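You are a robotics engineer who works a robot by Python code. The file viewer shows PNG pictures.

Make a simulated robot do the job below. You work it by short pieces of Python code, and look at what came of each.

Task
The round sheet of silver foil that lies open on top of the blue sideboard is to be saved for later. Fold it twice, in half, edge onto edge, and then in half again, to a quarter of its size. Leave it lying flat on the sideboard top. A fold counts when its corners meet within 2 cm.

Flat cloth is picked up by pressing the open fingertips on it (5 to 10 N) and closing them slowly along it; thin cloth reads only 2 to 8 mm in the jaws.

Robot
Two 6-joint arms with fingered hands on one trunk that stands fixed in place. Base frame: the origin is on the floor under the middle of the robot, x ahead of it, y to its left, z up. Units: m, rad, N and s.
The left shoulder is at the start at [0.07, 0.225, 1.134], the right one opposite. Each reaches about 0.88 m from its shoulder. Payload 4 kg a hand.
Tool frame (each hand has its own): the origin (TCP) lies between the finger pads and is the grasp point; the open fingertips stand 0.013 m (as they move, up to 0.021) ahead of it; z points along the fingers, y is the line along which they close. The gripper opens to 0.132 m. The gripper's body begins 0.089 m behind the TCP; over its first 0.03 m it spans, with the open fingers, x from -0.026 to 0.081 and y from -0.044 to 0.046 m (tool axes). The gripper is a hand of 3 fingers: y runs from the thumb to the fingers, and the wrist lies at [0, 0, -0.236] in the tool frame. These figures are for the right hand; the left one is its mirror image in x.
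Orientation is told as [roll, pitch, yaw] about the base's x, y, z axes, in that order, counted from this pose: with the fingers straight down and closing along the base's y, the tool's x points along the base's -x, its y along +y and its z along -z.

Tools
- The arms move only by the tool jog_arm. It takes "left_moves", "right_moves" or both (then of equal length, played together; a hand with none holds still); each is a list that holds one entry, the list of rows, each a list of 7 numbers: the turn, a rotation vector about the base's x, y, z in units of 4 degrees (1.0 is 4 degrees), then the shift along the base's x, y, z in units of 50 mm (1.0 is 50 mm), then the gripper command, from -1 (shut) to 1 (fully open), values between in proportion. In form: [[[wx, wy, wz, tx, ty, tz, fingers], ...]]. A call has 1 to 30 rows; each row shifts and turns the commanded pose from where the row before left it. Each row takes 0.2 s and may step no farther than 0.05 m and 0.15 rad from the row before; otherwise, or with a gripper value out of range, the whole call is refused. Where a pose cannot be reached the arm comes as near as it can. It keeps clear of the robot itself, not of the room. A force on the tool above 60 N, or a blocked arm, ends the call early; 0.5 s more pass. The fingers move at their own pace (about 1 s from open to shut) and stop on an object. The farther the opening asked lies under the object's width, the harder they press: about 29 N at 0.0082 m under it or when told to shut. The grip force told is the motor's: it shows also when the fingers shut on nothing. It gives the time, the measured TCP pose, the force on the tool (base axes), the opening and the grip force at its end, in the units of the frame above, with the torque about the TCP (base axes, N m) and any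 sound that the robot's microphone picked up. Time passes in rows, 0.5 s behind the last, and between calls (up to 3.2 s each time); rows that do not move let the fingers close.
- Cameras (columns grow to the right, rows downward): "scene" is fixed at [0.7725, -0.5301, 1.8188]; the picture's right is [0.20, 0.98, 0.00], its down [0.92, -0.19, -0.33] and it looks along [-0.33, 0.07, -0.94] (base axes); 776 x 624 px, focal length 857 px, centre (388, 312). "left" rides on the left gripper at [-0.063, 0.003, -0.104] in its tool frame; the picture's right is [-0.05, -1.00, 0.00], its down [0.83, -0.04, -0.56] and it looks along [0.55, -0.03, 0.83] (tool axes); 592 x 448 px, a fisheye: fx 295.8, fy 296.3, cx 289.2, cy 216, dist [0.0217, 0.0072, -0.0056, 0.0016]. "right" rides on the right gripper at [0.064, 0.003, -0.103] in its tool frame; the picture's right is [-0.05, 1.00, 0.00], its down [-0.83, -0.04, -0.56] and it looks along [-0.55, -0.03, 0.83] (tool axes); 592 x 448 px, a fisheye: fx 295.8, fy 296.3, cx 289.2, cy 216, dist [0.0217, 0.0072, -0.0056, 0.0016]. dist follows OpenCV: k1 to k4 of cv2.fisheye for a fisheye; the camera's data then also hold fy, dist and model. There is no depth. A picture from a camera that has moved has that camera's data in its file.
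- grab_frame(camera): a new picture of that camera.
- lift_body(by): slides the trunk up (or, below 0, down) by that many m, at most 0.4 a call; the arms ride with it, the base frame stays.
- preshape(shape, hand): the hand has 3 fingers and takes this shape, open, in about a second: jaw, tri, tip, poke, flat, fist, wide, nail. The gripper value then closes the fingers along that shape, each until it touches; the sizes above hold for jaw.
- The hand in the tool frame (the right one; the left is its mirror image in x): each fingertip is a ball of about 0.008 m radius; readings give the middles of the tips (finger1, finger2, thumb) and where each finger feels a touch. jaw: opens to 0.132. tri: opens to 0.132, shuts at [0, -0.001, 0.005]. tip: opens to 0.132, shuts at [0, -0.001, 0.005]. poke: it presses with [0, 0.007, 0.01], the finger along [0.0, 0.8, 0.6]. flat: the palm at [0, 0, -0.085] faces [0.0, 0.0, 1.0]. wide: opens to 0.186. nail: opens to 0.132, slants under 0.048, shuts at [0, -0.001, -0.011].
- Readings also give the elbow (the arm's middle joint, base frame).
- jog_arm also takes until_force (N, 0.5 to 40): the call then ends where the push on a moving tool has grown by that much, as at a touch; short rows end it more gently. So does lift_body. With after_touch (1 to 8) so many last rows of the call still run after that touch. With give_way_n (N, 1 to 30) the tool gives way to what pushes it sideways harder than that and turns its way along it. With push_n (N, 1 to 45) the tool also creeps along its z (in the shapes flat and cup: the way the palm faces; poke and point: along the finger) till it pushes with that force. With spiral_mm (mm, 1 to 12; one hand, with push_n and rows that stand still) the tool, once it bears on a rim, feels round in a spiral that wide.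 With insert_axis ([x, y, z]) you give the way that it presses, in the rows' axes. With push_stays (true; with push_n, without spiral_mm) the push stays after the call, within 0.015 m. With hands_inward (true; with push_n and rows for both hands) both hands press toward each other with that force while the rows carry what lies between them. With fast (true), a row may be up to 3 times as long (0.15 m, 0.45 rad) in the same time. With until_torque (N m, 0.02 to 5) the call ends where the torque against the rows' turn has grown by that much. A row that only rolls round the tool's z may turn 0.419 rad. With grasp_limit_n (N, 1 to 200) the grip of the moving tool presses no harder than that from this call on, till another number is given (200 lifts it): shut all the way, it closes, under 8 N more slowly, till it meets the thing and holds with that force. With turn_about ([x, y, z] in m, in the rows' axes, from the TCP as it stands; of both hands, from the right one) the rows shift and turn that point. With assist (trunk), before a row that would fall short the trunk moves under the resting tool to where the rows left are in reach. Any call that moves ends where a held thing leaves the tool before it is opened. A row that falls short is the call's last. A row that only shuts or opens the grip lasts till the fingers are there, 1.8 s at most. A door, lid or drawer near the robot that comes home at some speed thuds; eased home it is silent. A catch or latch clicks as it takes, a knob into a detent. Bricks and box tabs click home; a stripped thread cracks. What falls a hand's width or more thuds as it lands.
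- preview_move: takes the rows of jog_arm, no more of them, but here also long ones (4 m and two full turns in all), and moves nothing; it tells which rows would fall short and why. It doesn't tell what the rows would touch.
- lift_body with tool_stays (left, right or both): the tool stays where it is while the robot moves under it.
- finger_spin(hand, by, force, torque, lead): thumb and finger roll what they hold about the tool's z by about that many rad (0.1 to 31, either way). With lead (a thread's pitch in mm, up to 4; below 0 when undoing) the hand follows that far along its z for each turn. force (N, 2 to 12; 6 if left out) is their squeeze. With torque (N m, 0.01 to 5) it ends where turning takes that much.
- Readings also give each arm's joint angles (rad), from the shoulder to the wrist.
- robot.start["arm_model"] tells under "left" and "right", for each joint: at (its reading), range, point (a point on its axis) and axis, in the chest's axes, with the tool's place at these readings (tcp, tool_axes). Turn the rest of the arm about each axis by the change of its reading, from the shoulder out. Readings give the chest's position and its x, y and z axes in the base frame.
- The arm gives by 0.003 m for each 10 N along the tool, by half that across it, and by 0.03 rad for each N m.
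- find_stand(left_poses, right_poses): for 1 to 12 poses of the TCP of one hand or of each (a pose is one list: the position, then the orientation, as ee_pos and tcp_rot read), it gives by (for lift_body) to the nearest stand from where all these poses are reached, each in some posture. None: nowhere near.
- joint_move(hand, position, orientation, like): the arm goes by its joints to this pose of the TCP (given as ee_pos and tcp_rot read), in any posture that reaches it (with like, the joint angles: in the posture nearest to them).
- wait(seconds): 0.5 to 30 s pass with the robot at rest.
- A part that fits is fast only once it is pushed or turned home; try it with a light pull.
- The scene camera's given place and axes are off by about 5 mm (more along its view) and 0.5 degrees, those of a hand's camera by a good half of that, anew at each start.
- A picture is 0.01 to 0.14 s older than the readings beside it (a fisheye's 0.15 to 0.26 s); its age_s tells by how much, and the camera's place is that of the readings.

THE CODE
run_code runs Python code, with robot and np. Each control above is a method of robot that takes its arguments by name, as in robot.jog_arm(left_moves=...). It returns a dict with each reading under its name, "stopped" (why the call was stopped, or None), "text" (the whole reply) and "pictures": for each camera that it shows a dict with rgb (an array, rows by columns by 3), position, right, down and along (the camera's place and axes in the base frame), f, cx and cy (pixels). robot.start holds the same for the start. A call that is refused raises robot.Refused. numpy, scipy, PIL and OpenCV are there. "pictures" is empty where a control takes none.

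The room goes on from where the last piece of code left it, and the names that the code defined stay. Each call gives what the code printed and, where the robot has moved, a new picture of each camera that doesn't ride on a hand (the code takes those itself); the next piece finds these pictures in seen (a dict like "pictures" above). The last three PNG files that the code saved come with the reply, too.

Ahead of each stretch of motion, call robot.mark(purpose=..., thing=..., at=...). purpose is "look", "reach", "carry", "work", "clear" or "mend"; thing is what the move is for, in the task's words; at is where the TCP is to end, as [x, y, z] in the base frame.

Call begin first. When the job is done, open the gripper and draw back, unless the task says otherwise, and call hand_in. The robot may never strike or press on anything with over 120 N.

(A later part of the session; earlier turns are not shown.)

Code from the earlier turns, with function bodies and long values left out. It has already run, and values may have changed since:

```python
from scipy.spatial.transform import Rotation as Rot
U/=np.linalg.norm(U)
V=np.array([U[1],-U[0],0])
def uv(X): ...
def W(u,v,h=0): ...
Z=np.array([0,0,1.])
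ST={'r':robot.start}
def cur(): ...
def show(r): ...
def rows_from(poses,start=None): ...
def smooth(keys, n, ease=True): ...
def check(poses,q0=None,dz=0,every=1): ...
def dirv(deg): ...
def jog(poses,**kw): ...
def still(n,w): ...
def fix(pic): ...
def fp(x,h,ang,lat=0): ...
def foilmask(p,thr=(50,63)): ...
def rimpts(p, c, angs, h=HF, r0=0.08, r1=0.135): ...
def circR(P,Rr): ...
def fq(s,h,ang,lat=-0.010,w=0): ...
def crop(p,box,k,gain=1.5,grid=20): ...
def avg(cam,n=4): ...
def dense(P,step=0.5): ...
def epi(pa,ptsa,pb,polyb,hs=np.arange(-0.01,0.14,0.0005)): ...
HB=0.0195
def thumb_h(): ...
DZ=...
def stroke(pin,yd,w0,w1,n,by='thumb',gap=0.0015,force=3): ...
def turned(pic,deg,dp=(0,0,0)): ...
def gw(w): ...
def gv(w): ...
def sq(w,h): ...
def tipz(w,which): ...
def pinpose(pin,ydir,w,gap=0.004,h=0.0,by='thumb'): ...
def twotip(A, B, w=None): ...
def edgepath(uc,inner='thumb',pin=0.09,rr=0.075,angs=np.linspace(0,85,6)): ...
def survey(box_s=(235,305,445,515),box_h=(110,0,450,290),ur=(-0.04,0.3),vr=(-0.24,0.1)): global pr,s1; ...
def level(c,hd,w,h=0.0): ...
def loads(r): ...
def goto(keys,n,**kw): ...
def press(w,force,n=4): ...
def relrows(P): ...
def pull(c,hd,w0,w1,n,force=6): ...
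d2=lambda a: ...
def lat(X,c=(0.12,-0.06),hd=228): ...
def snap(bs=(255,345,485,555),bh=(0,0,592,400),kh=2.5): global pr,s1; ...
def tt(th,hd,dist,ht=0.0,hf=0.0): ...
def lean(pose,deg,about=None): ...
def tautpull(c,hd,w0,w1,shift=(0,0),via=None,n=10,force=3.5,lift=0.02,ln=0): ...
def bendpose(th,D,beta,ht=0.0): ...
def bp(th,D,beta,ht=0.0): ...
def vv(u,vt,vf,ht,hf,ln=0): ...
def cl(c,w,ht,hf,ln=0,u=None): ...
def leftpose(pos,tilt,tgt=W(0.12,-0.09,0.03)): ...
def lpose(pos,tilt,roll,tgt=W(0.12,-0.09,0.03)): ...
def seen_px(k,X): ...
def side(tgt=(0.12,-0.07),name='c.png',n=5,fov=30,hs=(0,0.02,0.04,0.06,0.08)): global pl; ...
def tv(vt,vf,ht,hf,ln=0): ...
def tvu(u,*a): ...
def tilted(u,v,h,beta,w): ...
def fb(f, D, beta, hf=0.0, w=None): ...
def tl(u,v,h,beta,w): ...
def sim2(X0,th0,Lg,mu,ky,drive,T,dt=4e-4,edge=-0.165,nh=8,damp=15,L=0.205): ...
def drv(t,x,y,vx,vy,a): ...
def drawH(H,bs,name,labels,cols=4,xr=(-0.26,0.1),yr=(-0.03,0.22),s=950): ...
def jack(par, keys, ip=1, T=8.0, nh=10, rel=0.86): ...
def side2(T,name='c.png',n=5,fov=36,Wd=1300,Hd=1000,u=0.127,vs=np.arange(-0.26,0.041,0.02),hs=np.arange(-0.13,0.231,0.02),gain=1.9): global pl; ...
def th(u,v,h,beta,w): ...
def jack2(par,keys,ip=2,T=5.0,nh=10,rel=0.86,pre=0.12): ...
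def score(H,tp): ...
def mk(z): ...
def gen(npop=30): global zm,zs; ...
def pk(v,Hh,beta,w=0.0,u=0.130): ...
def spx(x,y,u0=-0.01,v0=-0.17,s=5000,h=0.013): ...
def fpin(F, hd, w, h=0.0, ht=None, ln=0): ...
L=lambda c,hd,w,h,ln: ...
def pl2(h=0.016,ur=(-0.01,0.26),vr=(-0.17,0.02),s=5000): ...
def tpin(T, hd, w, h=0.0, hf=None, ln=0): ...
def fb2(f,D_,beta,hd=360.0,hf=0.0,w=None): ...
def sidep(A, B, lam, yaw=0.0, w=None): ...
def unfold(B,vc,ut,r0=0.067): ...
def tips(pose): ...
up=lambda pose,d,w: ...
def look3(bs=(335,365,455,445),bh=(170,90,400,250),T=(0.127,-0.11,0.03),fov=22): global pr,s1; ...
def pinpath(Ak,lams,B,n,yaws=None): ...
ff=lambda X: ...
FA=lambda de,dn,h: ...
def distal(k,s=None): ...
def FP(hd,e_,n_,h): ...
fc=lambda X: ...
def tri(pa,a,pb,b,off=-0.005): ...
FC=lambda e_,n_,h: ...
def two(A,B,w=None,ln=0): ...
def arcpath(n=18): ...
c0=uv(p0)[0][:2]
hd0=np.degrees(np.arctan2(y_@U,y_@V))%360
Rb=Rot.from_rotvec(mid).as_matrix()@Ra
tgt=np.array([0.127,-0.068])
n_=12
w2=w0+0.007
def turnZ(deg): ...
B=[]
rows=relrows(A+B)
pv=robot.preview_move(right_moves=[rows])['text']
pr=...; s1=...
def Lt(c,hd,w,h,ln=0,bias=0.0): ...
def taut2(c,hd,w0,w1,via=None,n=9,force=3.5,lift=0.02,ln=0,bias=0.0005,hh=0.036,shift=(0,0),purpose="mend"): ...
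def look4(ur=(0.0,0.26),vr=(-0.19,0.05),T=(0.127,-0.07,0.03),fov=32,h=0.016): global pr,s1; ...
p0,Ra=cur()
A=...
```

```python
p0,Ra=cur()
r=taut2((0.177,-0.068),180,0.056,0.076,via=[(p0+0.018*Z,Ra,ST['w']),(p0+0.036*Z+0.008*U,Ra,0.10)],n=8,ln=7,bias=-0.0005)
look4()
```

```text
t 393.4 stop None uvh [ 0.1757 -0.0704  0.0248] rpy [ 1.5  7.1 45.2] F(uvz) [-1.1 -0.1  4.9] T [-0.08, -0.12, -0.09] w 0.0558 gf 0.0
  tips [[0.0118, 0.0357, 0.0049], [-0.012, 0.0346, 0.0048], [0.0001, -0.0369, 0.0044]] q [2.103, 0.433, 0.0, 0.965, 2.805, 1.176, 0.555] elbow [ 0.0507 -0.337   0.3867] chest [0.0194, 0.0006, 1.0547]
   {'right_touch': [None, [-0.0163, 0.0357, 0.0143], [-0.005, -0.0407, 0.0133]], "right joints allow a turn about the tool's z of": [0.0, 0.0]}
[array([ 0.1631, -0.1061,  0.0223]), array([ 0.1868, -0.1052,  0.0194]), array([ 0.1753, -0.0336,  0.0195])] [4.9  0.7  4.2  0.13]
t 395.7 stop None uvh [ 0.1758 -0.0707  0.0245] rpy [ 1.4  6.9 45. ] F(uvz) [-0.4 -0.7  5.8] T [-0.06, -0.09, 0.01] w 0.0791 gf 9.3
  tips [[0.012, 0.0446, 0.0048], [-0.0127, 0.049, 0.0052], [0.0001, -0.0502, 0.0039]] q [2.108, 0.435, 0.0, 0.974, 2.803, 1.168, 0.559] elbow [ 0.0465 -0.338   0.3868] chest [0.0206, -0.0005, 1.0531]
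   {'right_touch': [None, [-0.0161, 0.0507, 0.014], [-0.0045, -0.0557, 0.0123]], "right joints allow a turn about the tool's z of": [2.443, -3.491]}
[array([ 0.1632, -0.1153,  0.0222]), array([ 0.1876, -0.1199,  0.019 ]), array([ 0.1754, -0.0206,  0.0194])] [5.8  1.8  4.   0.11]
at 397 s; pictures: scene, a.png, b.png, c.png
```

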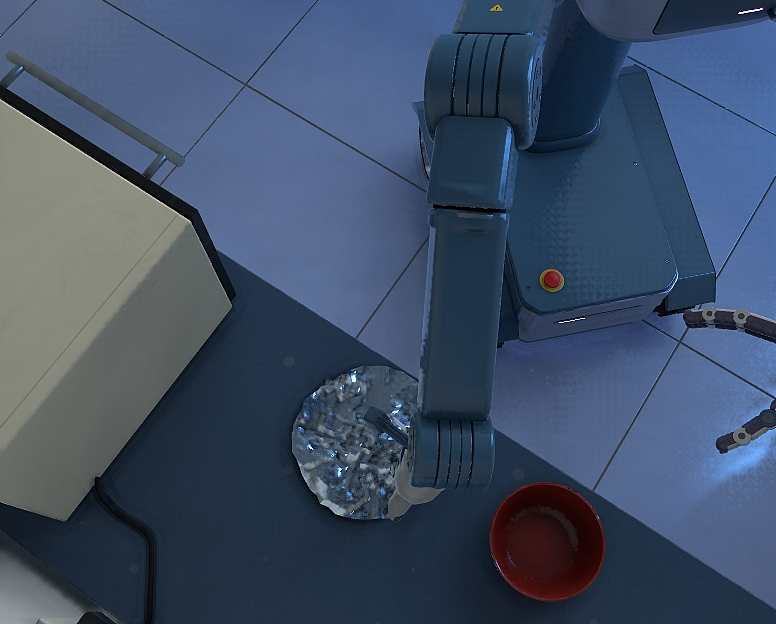

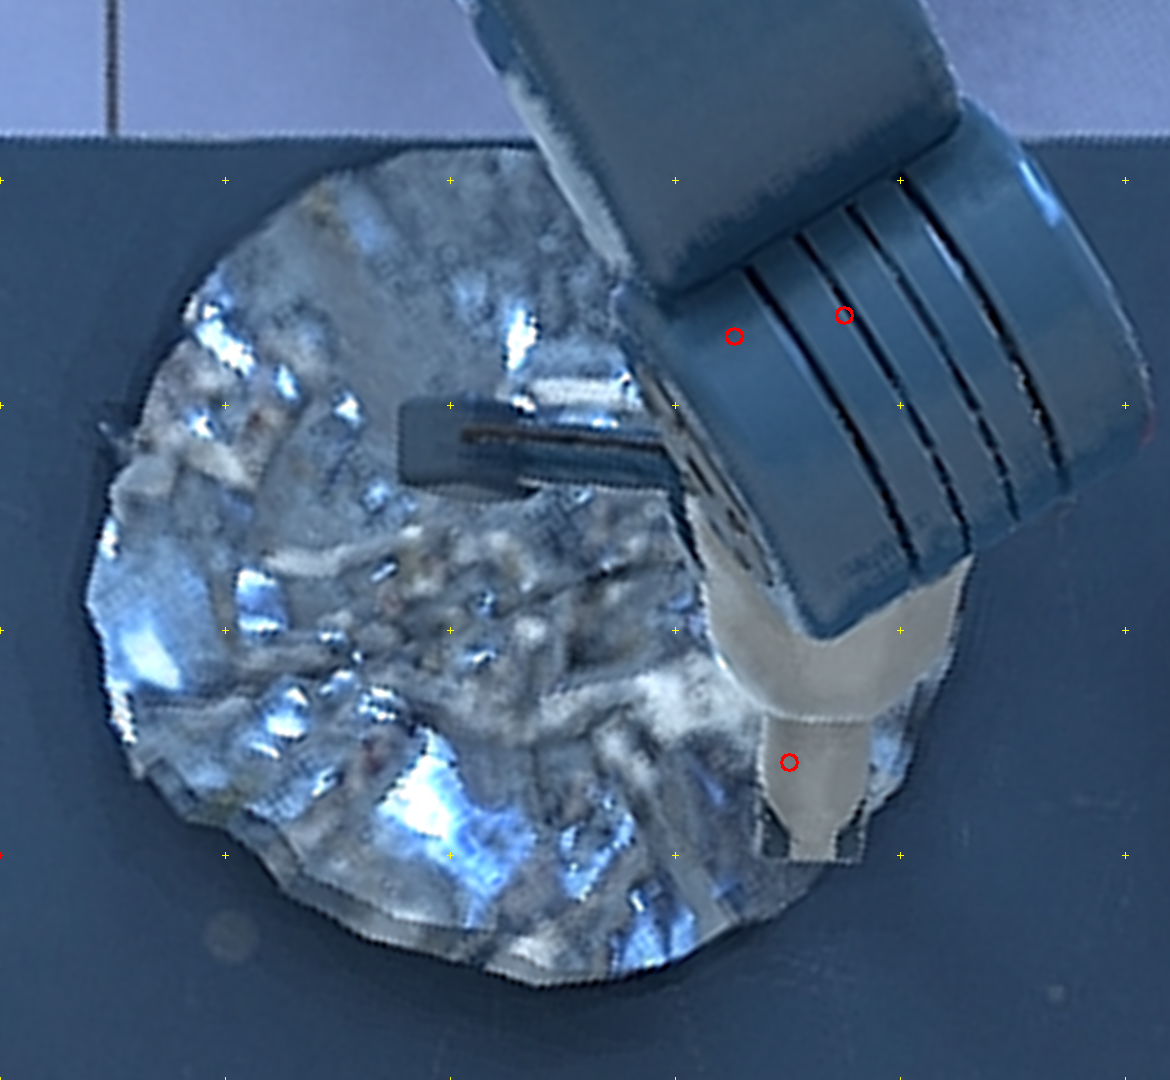

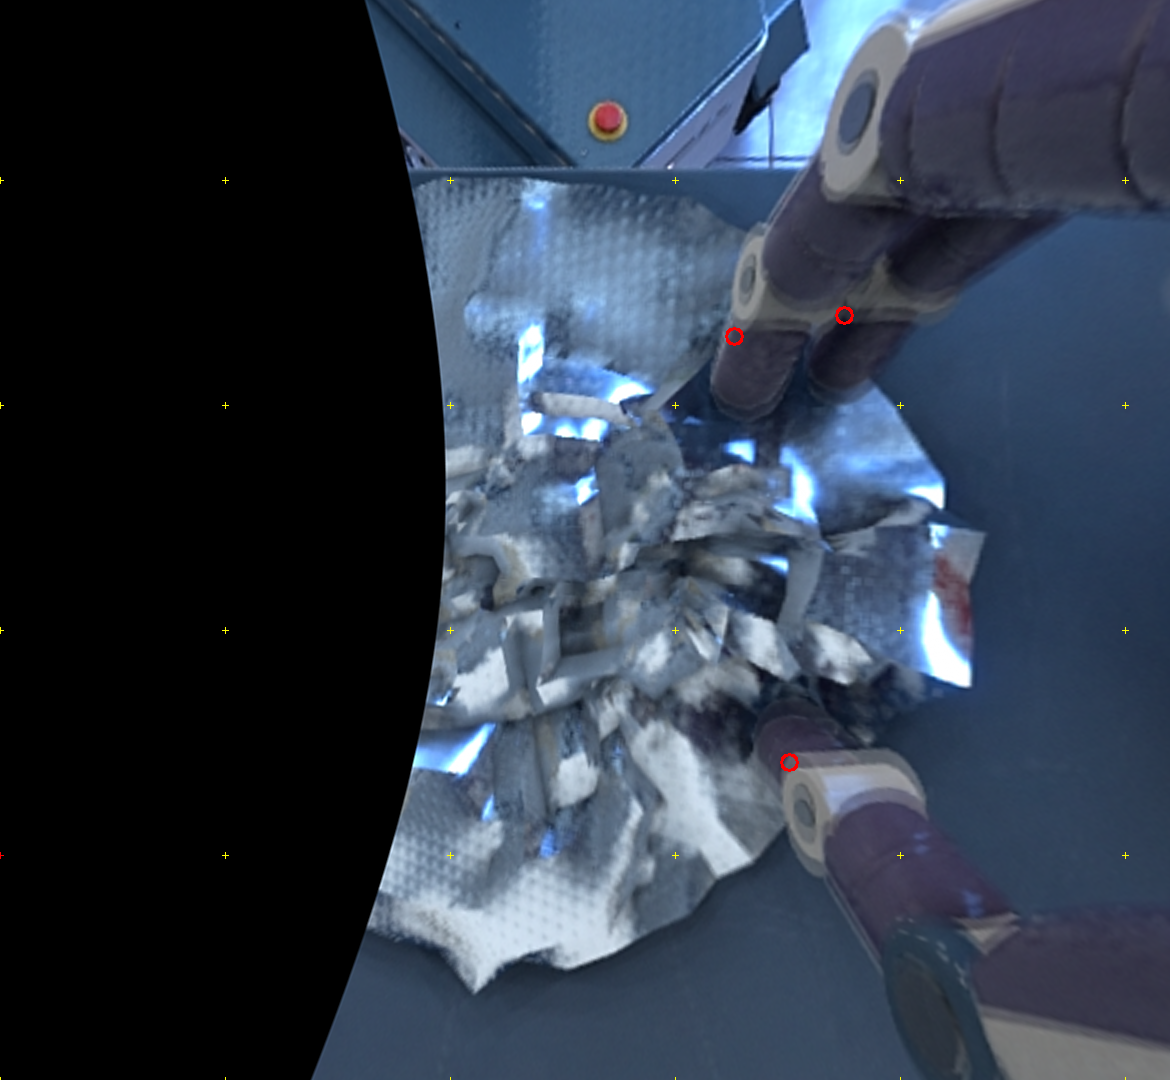

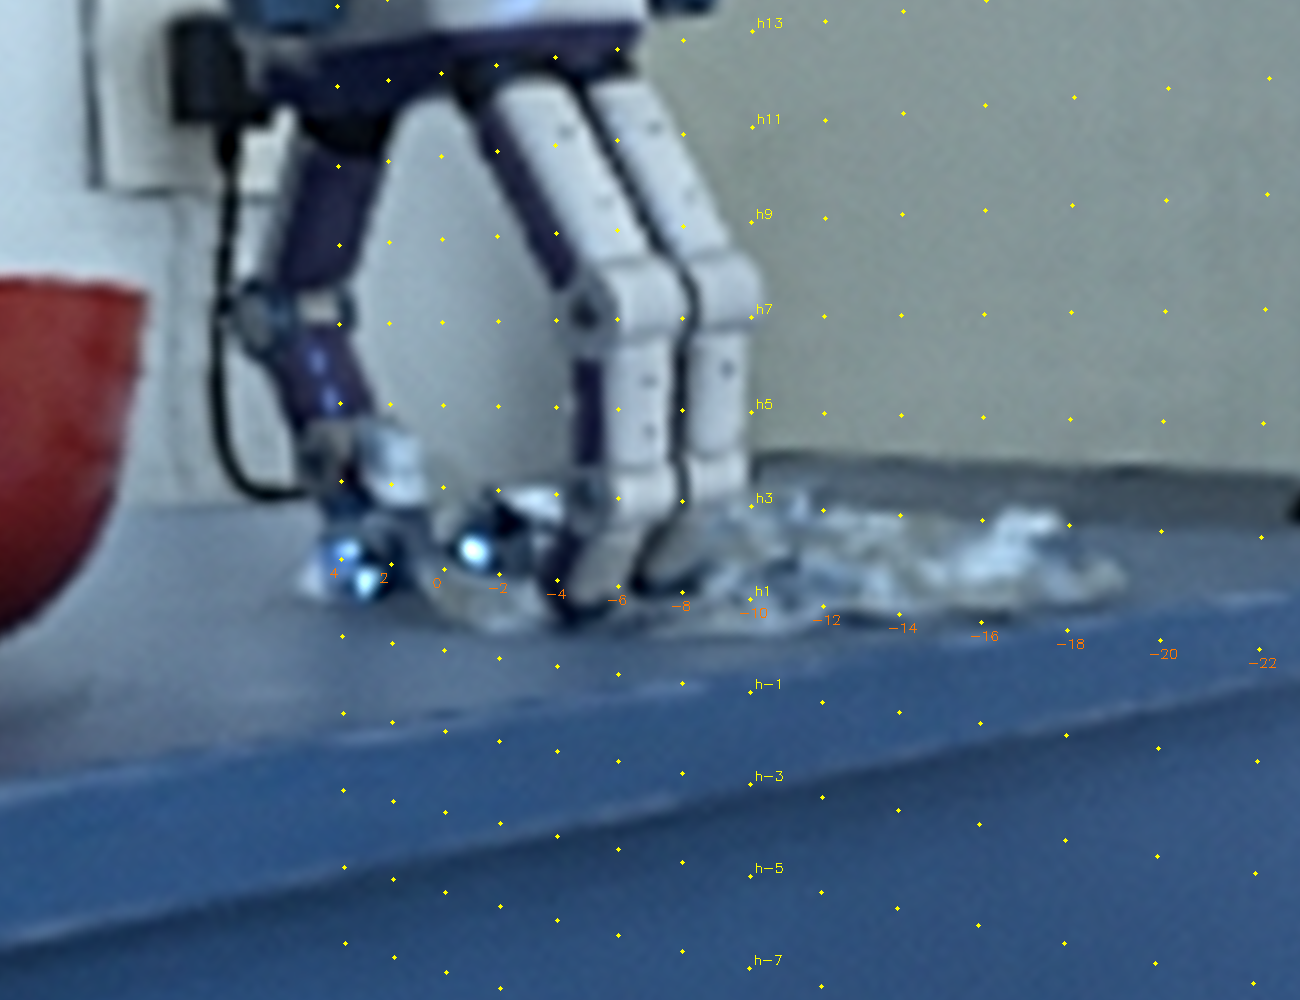

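```python
p0,Ra=cur()
H1=Lt((0.066,-0.056),176,0.05,0.042,0,0)
P=smooth([(p0,Ra,0.0795),(p0+0.02*Z,Ra,0.0795)],2,ease=False)+smooth([(p0+0.02*Z,Ra,0.0795),(p0+0.042*Z-0.02*U,Ra,0.07),H1],8)
pv=robot.preview_move(right_moves=[rows_from(P)])['text'];print(pv)
if pv.startswith('every'):
    robot.mark(purpose="mend",thing="silver foil",at=[float(x) for x in P[-1][0]])
    r=jog(P);ST['w']=0.05;look4()
```

```text
every row is in reach
right fingertips at the last pose, as now bent (base frame): [[0.519, -0.532, 0.85], [0.535, -0.514, 0.85], [0.573, -0.577, 0.849]]
t 399.7 stop None uvh [ 0.0667 -0.0564  0.0642] rpy [ 1.6 -0.2 40.8] F(uvz) [ 0.4 -1.1  0. ] T [0.05, 0.0, 0.01] w 0.0507 gf 0.0
  tips [[0.0121, 0.0328, 0.0047], [-0.012, 0.0325, 0.0049], [-0.0001, -0.0345, 0.0039]] q [2.398, 0.759, 0.0, 1.154, 2.581, 1.161, 0.541] elbow [-0.0734 -0.3372  0.4178] chest [0.0203, 0.0, 1.0536]
   {"right joints allow a turn about the tool's z of": [2.443, -3.491]}
at 400 s; pictures: scene, a.png, b.png, c.png
```

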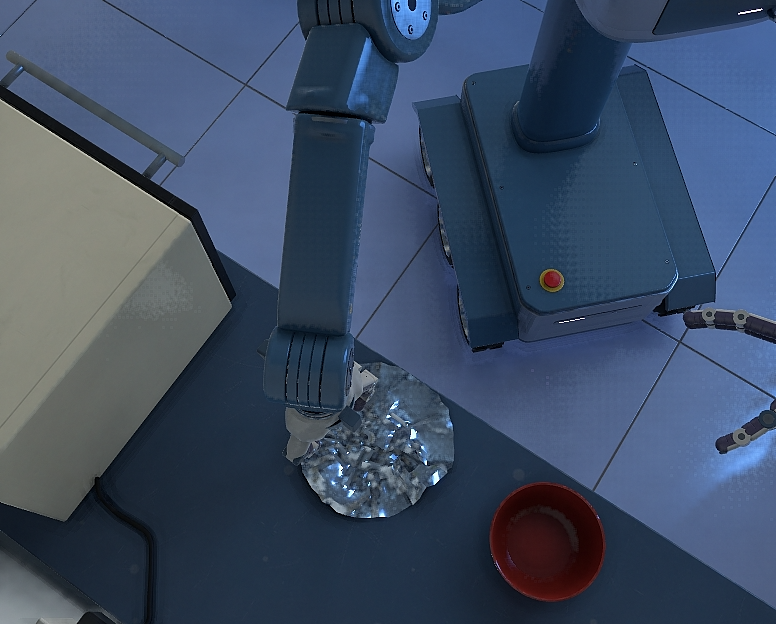

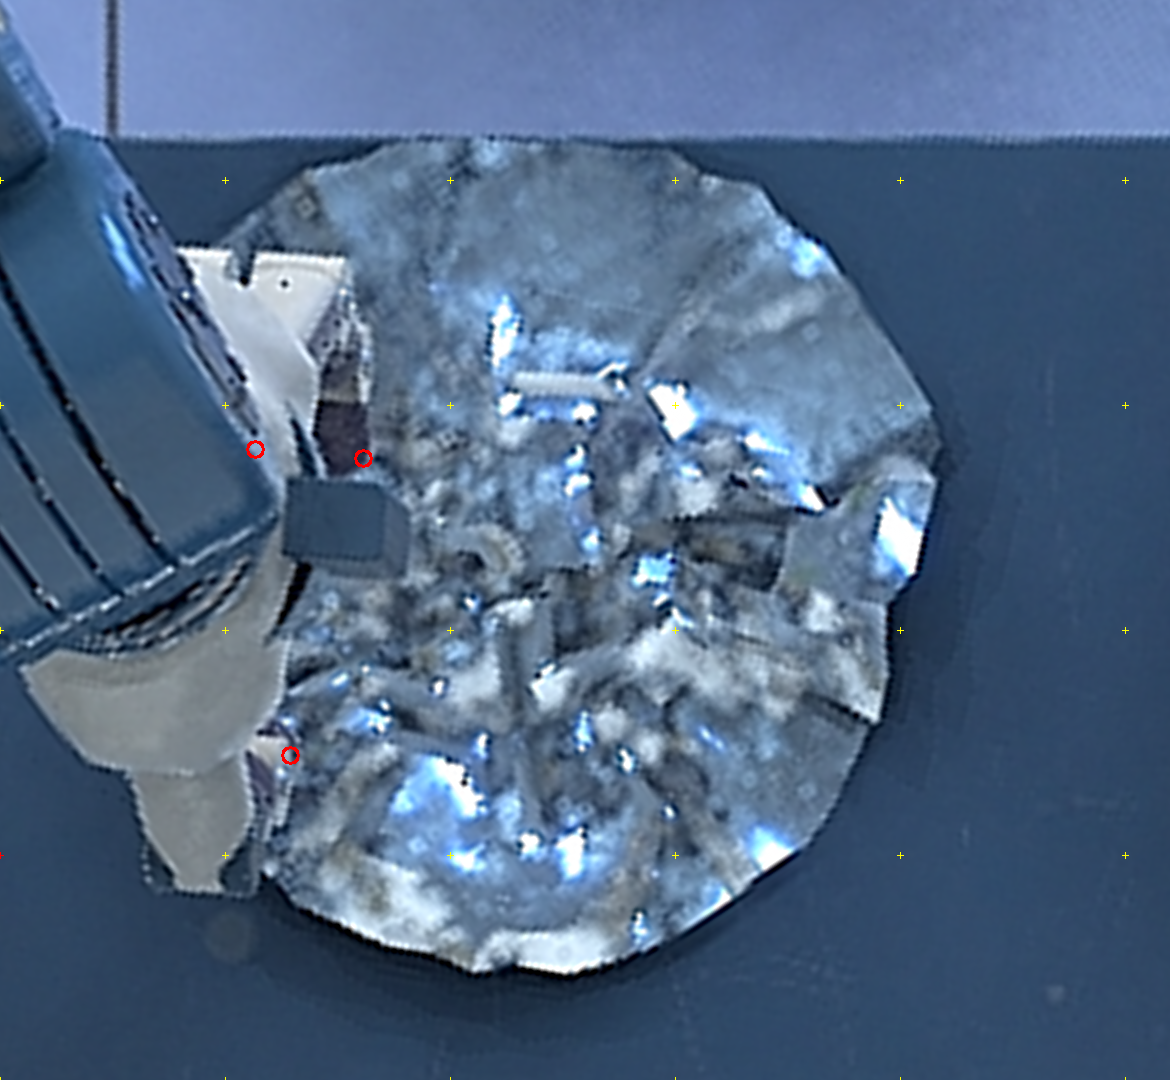

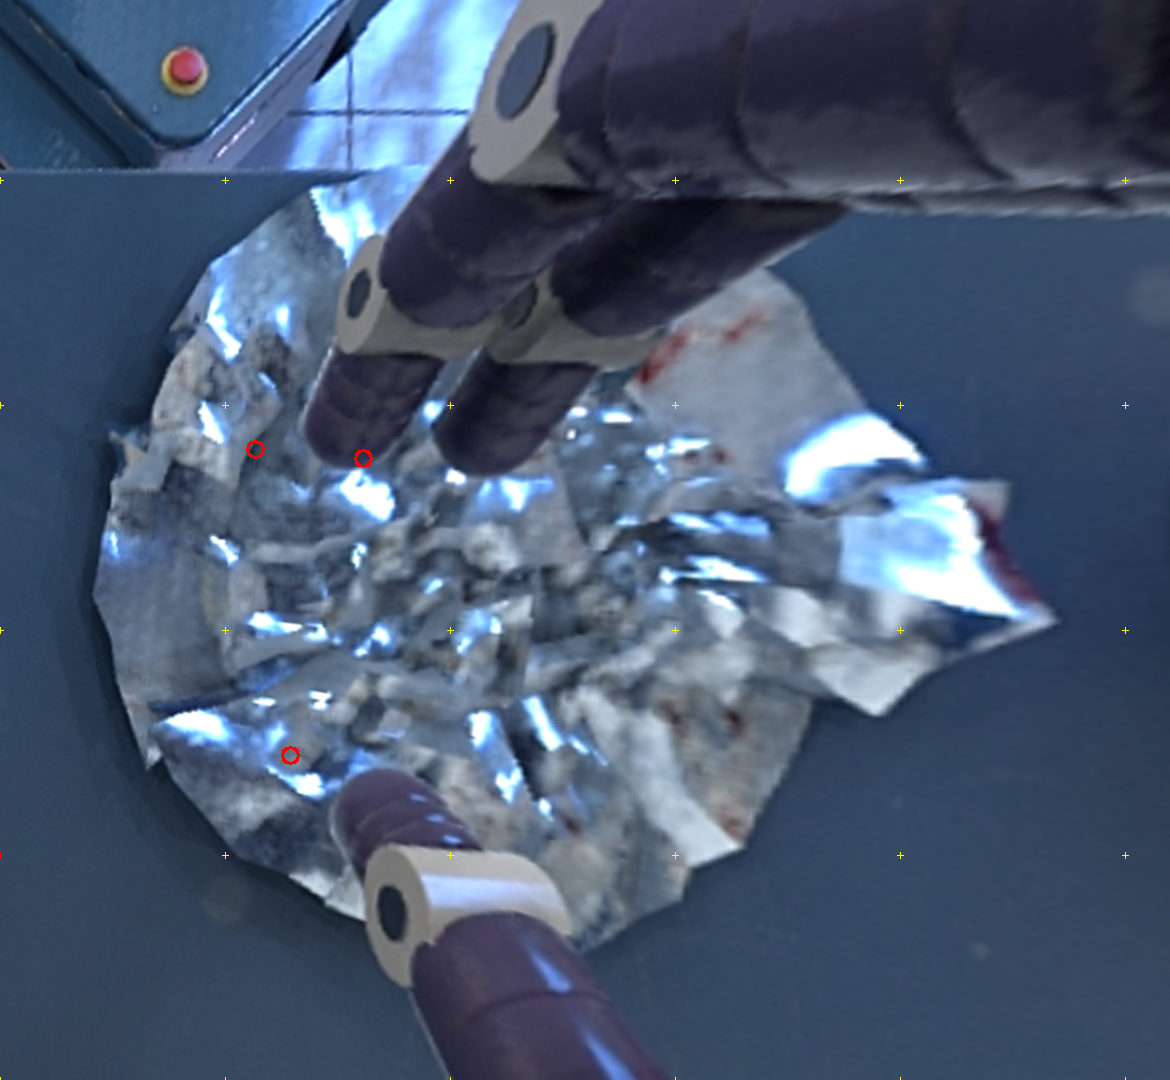

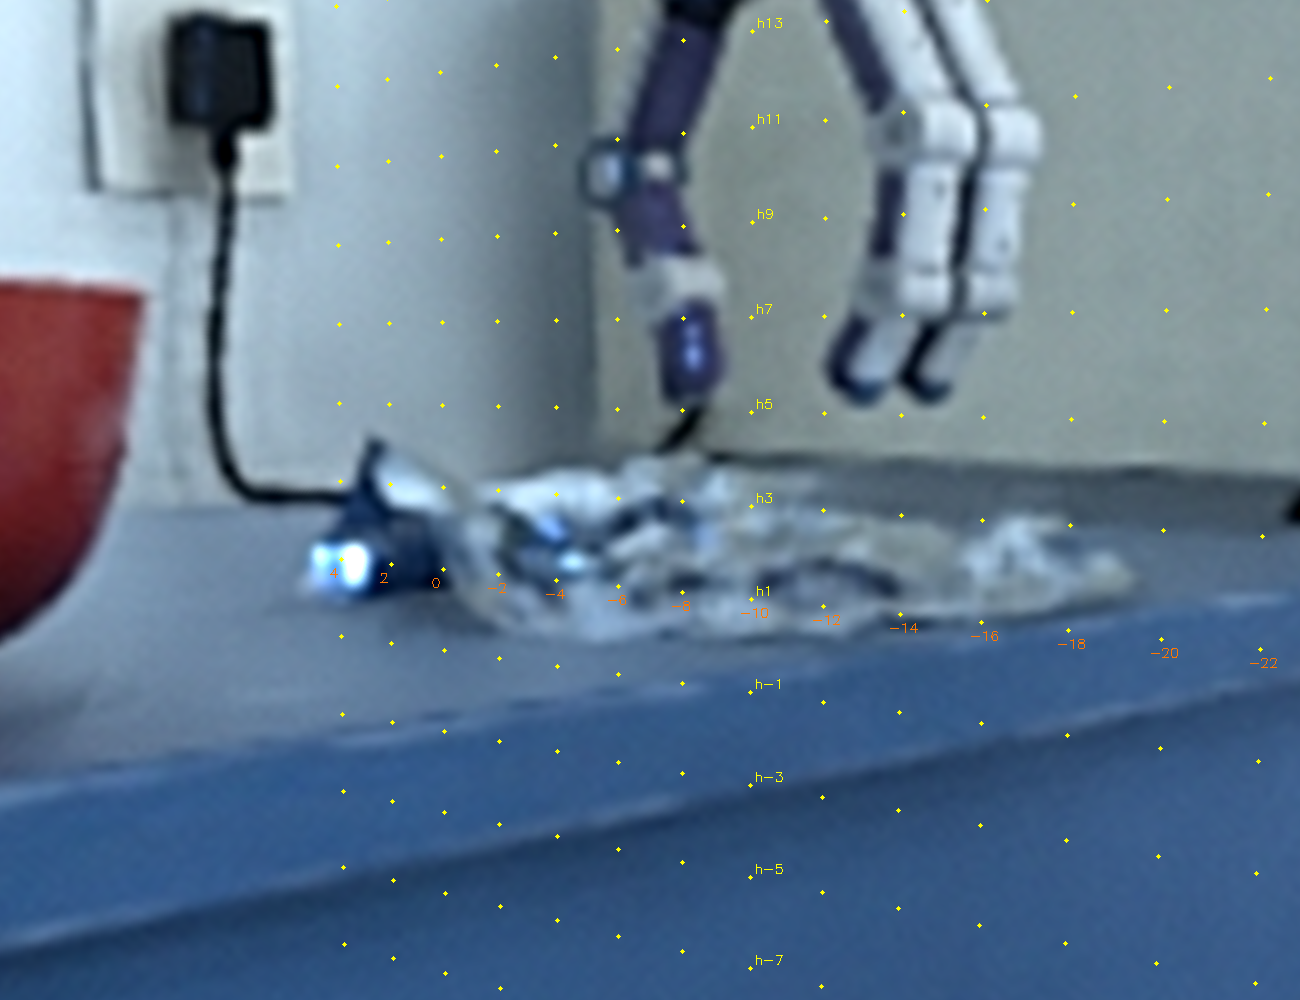

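```python
def taut2(c,hd,w0,w1,via=None,n=9,force=3.0,ln=0,bias=0.0005,hh=0.036,shift=(0,0),purpose="mend",land=0.002,off=0.012):
    c=np.array(c,float);G=lambda cc,w_,h_=0: Lt(cc,hd,w_,h_,ln,bias)
    p0,Ra=cur();keys=(via or [])+[G(c,w0-0.008,hh)]
    A=smooth([(p0,Ra,ST['w'])]+keys,n,ease=False)+[G(c,w0-0.008,hh*0.66),G(c,w0-0.004,hh*0.36),G(c,w0,land+0.004),G(c,w0,land)]
    m=max(2,int(round((w1-w0)/0.004)));P=[G(c+np.array(shift)*i/m,w0+(w1-w0)*i/m) for i in range(m+1)]
    pv=robot.preview_move(right_moves=[rows_from(A+P[1:])])['text']
    if not pv.startswith('every'): raise RuntimeError(pv)
    robot.mark(purpose=purpose,thing="silver foil",at=[float(x) for x in P[-1][0]])
    r=jog(A);ST['w']=w0;print(thumb_h(),np.round(loads(r),2))
    if abs(r['right_width']-w0)>0.008 or r['right_wrist_force'][2]>6: print('odd, stop');return r
    r=robot.jog_arm(right_moves=[still(3,w0)+relrows(P)],push_n=force);show(r);ST['w']=w1;print(thumb_h(),np.round(loads(r),2));return r
r=taut2((0.115,-0.071),270,0.128,0.145,n=13,ln=3,bias=0.0,hh=0.04)
look4()
```

```text
t 403.4 stop None uvh [ 0.1161 -0.0691  0.0265] rpy [  0.2   2.4 134.6] F(uvz) [-0.5  0.8  0.1] T [0.02, 0.01, 0.02] w 0.127 gf 0.1
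  tips [[0.012, 0.0727, 0.0052], [-0.0119, 0.072, 0.0048], [0.0002, -0.074, 0.004]] q [2.339, 0.661, 0.0, 1.279, 2.587, 0.958, -0.972] elbow [-0.041  -0.338   0.4187] chest [0.0203, -0.0002, 1.0536]
   {"right joints allow a turn about the tool's z of": [4.014, -1.92]}
[array([ 0.0434, -0.057 ,  0.022 ]), array([ 0.0441, -0.0809,  0.0214]), array([ 0.1901, -0.0687,  0.0223])] [ 0.1  -0.    0.1   0.01]
t 405.4 stop None uvh [ 0.1152 -0.0687  0.0193] rpy [  0.2   2.5 134.6] F(uvz) [0.  0.1 0.3] T [-0.03, 0.01, -0.01] w 0.1462 gf 0.1
  tips [[0.0112, 0.0802, 0.002], [-0.0116, 0.0826, 0.0002], [0.0001, -0.0833, -0.0006]] q [2.323, 0.661, 0.0, 1.278, 2.59, 0.944, -0.974] elbow [-0.039  -0.3365  0.4154] chest [0.0201, -0.0001, 1.0535]
   {"right joints allow a turn about the tool's z of": [4.014, -1.92]}
[array([ 0.0349, -0.0575,  0.018 ]), array([ 0.0326, -0.0804,  0.0188]), array([ 0.1985, -0.0686,  0.0197])] [ 0.3   0.32 -0.02 -0.03]
at 405 s; pictures: scene, a.png, b.png, c.png
```

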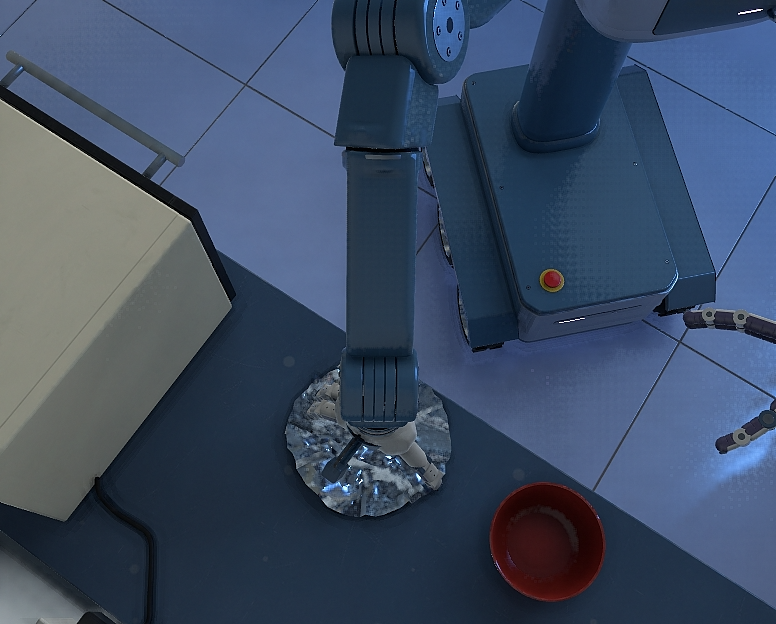

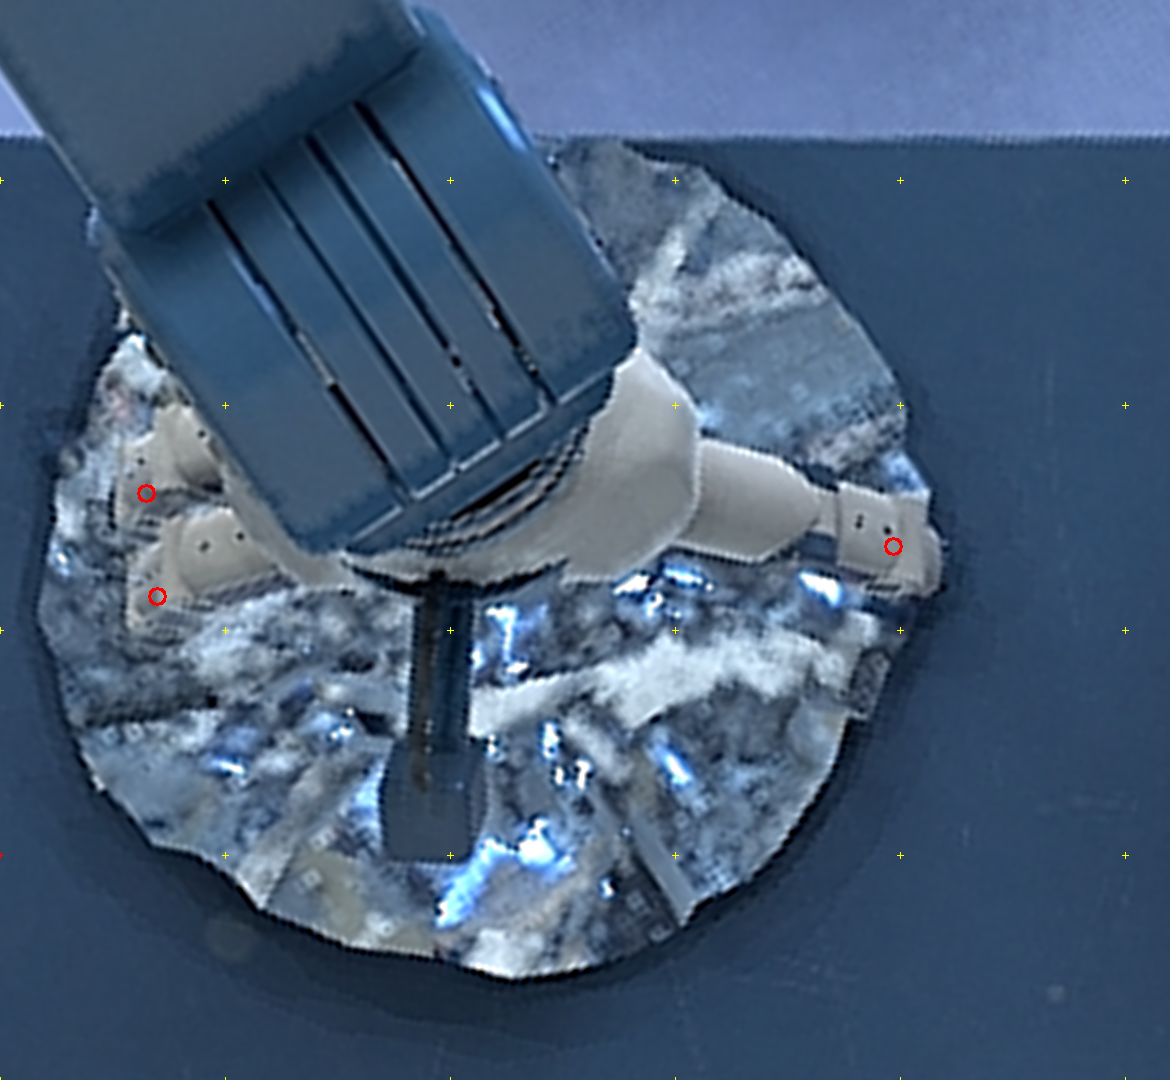

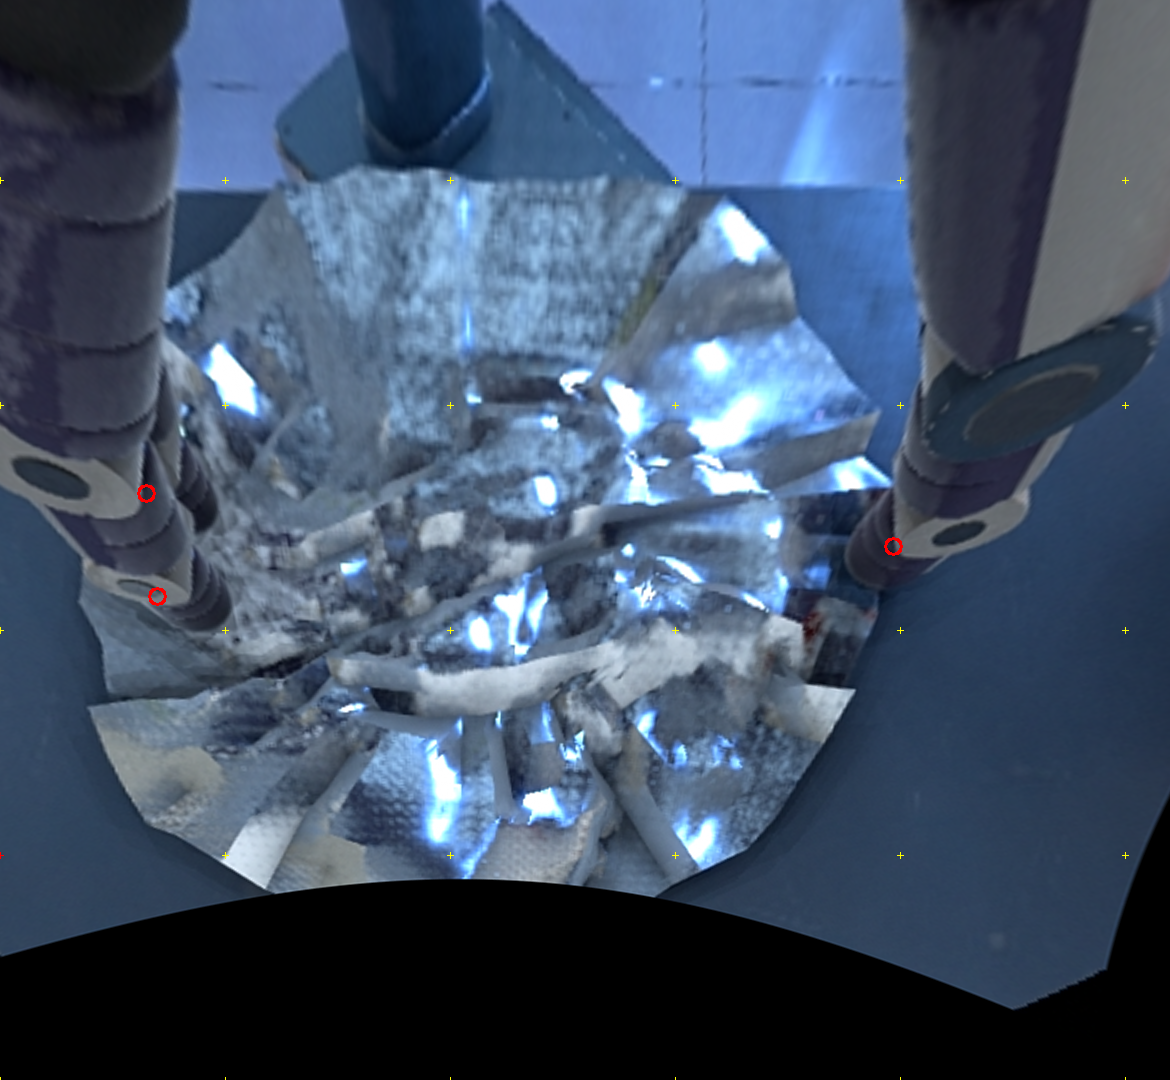

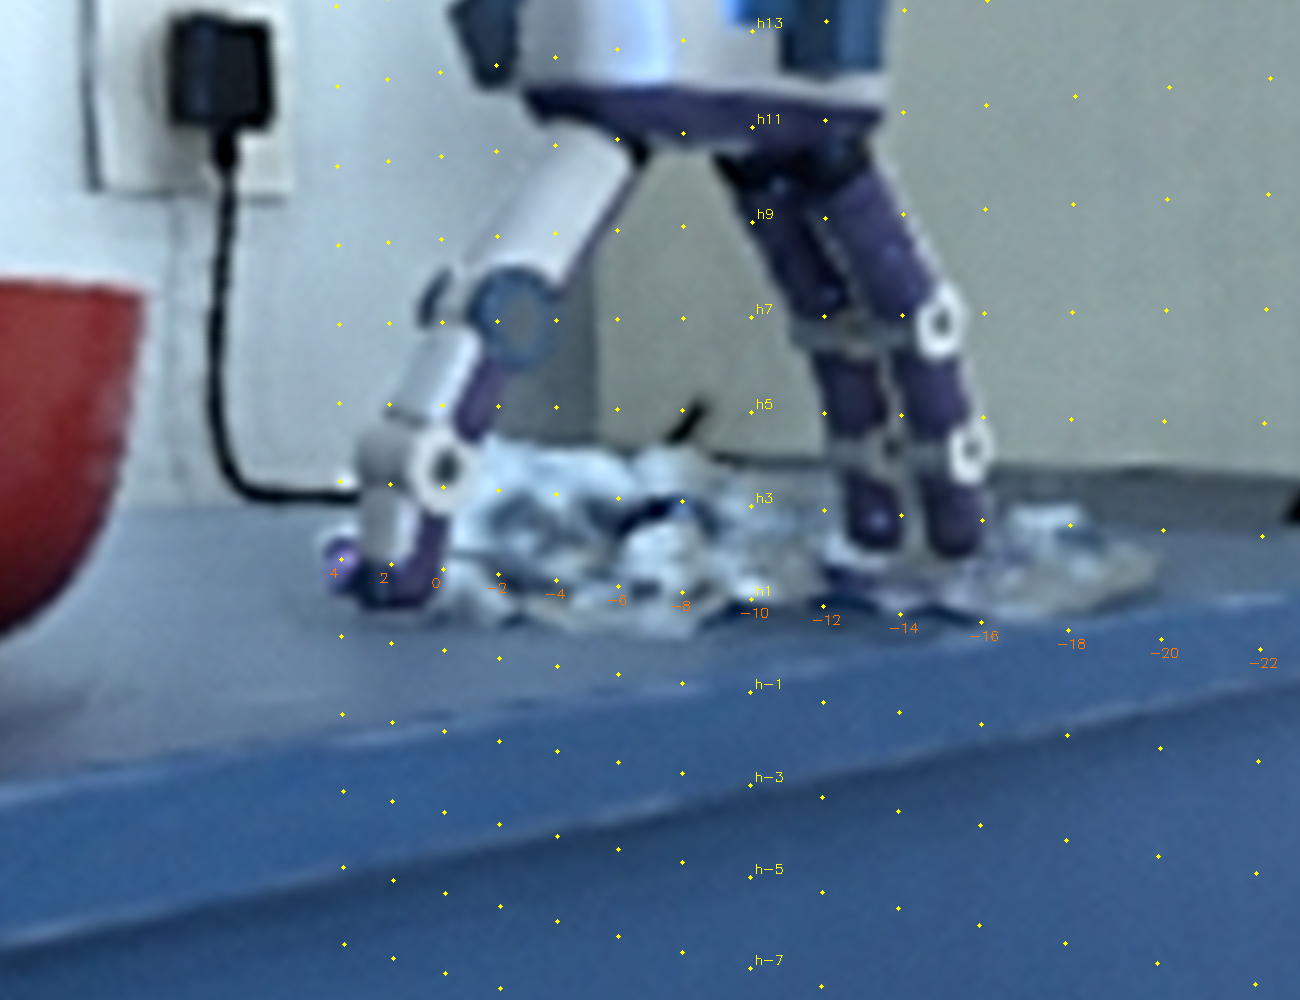

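```python
p0,Ra=cur()
for ln in (0,-2,-4,-7):
    c=np.array((0.107,-0.056));w0=0.102;hh=0.042;G=lambda cc,w_,h_=0: Lt(cc,360,w_,h_,ln,0.0)
    via=[(p0+0.02*Z,Ra,ST['w']),Lt((0.112,-0.068),290,0.13,0.044,2)]
    A=smooth([(p0,Ra,ST['w'])]+via+[G(c,w0-0.008,hh)],15,ease=False)+[G(c,w0-0.008,hh*0.66),G(c,w0-0.004,hh*0.36),G(c,w0,0.005),G(c,w0,0.0008),G(c,0.112)]
    print(ln,robot.preview_move(right_moves=[rows_from(A)])['text'][:130]);check([A[3],A[7],A[11],A[14],A[-1]],dz=DZ,every=3)
```

```text
0 every row is in reach
right fingertips at the last pose, as now bent (base frame): [[0.642, -0.568, 0.812], [0.627, -0.587, 0.814]
0 [ 0.112  -0.0682  0.0677] [ 2.42  0.67  1.26  2.58  1.05 -1.33] err 0.0 0.0 elb [-0.04 -0.33  0.43] wr [ 0.11 -0.08  0.3 ] oven 0.204
3 [ 0.107  -0.0561  0.0658] [ 2.36  0.66  1.16  2.64  1.1  -2.62] err 0.0 0.0 elb [-0.03 -0.32  0.42] wr [ 0.11 -0.06  0.3 ] oven 0.2
4 [ 0.107  -0.056   0.0238] [ 2.28  0.67  1.17  2.66  1.02 -2.63] err 0.0 0.0 elb [-0.02 -0.32  0.4 ] wr [ 0.11 -0.06  0.26] oven 0.191
-2 every row is in reach
right fingertips at the last pose, as now bent (base frame): [[0.642, -0.568, 0.812], [0.627, -0.587, 0.814]
0 [ 0.112  -0.0682  0.0677] [ 2.42  0.67  1.26  2.58  1.05 -1.33] err 0.0 0.0 elb [-0.04 -0.33  0.43] wr [ 0.11 -0.08  0.3 ] oven 0.204
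3 [ 0.1071 -0.0561  0.0658] [ 2.34  0.64  1.15  2.63  1.12 -2.61] err 0.0 0.0 elb [-0.02 -0.32  0.42] wr [ 0.12 -0.06  0.3 ] oven 0.207
4 [ 0.1071 -0.056   0.0238] [ 2.26  0.64  1.15  2.65  1.04 -2.62] err 0.0 0.0 elb [-0.01 -0.32  0.4 ] wr [ 0.12 -0.06  0.26] oven 0.198
-4 every row is in reach
right fingertips at the last pose, as now bent (base frame): [[0.642, -0.568, 0.811], [0.627, -0.587, 0.815]
0 [ 0.112  -0.0682  0.0677] [ 2.42  0.67  1.26  2.58  1.05 -1.33] err 0.0 0.0 elb [-0.04 -0.33  0.43] wr [ 0.11 -0.08  0.3 ] oven 0.204
3 [ 0.1073 -0.0561  0.0658] [ 2.33  0.62  1.13  2.62  1.14 -2.6 ] err 0.0 0.0 elb [-0.01 -0.32  0.42] wr [ 0.12 -0.06  0.3 ] oven 0.214
4 [ 0.1073 -0.056   0.0238] [ 2.25  0.62  1.14  2.64  1.06 -2.6 ] err 0.0 0.0 elb [-0.   -0.32  0.4 ] wr [ 0.12 -0.06  0.26] oven 0.205
-7 every row is in reach
right fingertips at the last pose, as now bent (base frame): [[0.642, -0.568, 0.81], [0.627, -0.587, 0.815],
0 [ 0.112  -0.0682  0.0677] [ 2.42  0.67  1.26  2.58  1.05 -1.33] err 0.0 0.0 elb [-0.04 -0.33  0.43] wr [ 0.11 -0.08  0.3 ] oven 0.204
3 [ 0.1075 -0.0561  0.0658] [ 2.3   0.59  1.11  2.61  1.17 -2.58] err 0.0 0.0 elb [ 0.   -0.32  0.41] wr [ 0.14 -0.06  0.3 ] oven 0.224
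4 [ 0.1075 -0.056   0.0238] [ 2.22  0.59  1.11  2.62  1.09 -2.58] err 0.0 0.0 elb [ 0.01 -0.32  0.4 ] wr [ 0.14 -0.06  0.26] oven 0.216
at 405 s; pictures: scene
```

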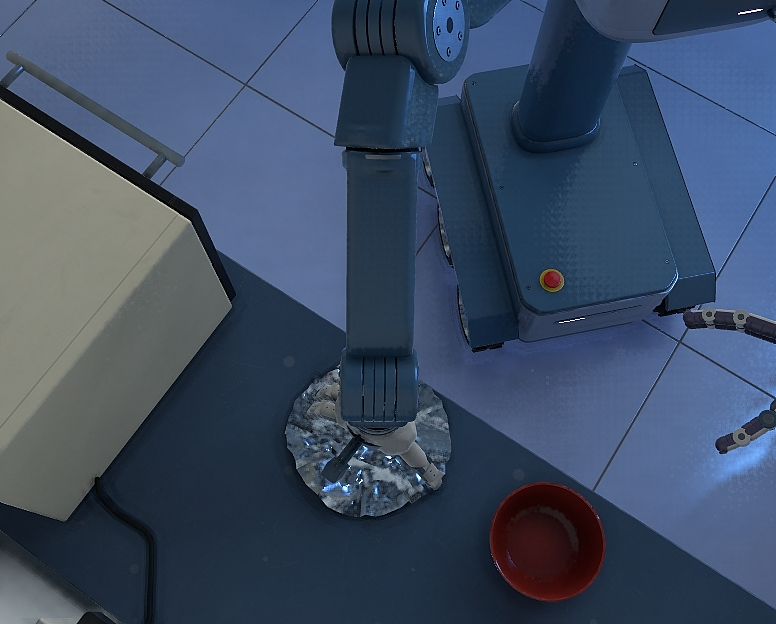

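```python
p0,Ra=cur();c=np.array((0.107,-0.056));w0=0.102;hh=0.036
via=[(p0+0.02*Z,Ra,ST['w']),Lt((0.112,-0.068),290,0.13,0.044,2)]
A=smooth([(p0,Ra,ST['w'])]+via+[Lt(c,360,w0-0.008,hh)],15,ease=False)
robot.mark(purpose="reach",thing="silver foil",at=[float(x) for x in A[-1][0]])
r=jog(A);ST['w']=w0-0.008;look4(ur=(-0.02,0.24))
```

```text
t 408.9 stop None uvh [ 0.1073 -0.0558  0.0593] rpy [   0.5    0.6 -135.2] F(uvz) [ 0.1 -0.6 -0.1] T [0.01, 0.0, -0.01] w 0.0914 gf 0.2
  tips [[0.0118, 0.054, 0.0049], [-0.0124, 0.0538, 0.0052], [-0.0003, -0.0558, 0.005]] q [2.347, 0.667, 0.0, 1.157, 2.655, 1.094, -2.639] elbow [-0.0454 -0.3398  0.4194] chest [0.0202, -0.0001, 1.0536]
   {"right joints allow a turn about the tool's z of": [5.585, -0.349]}
at 409 s; pictures: scene, a.png, b.png, c.png
```

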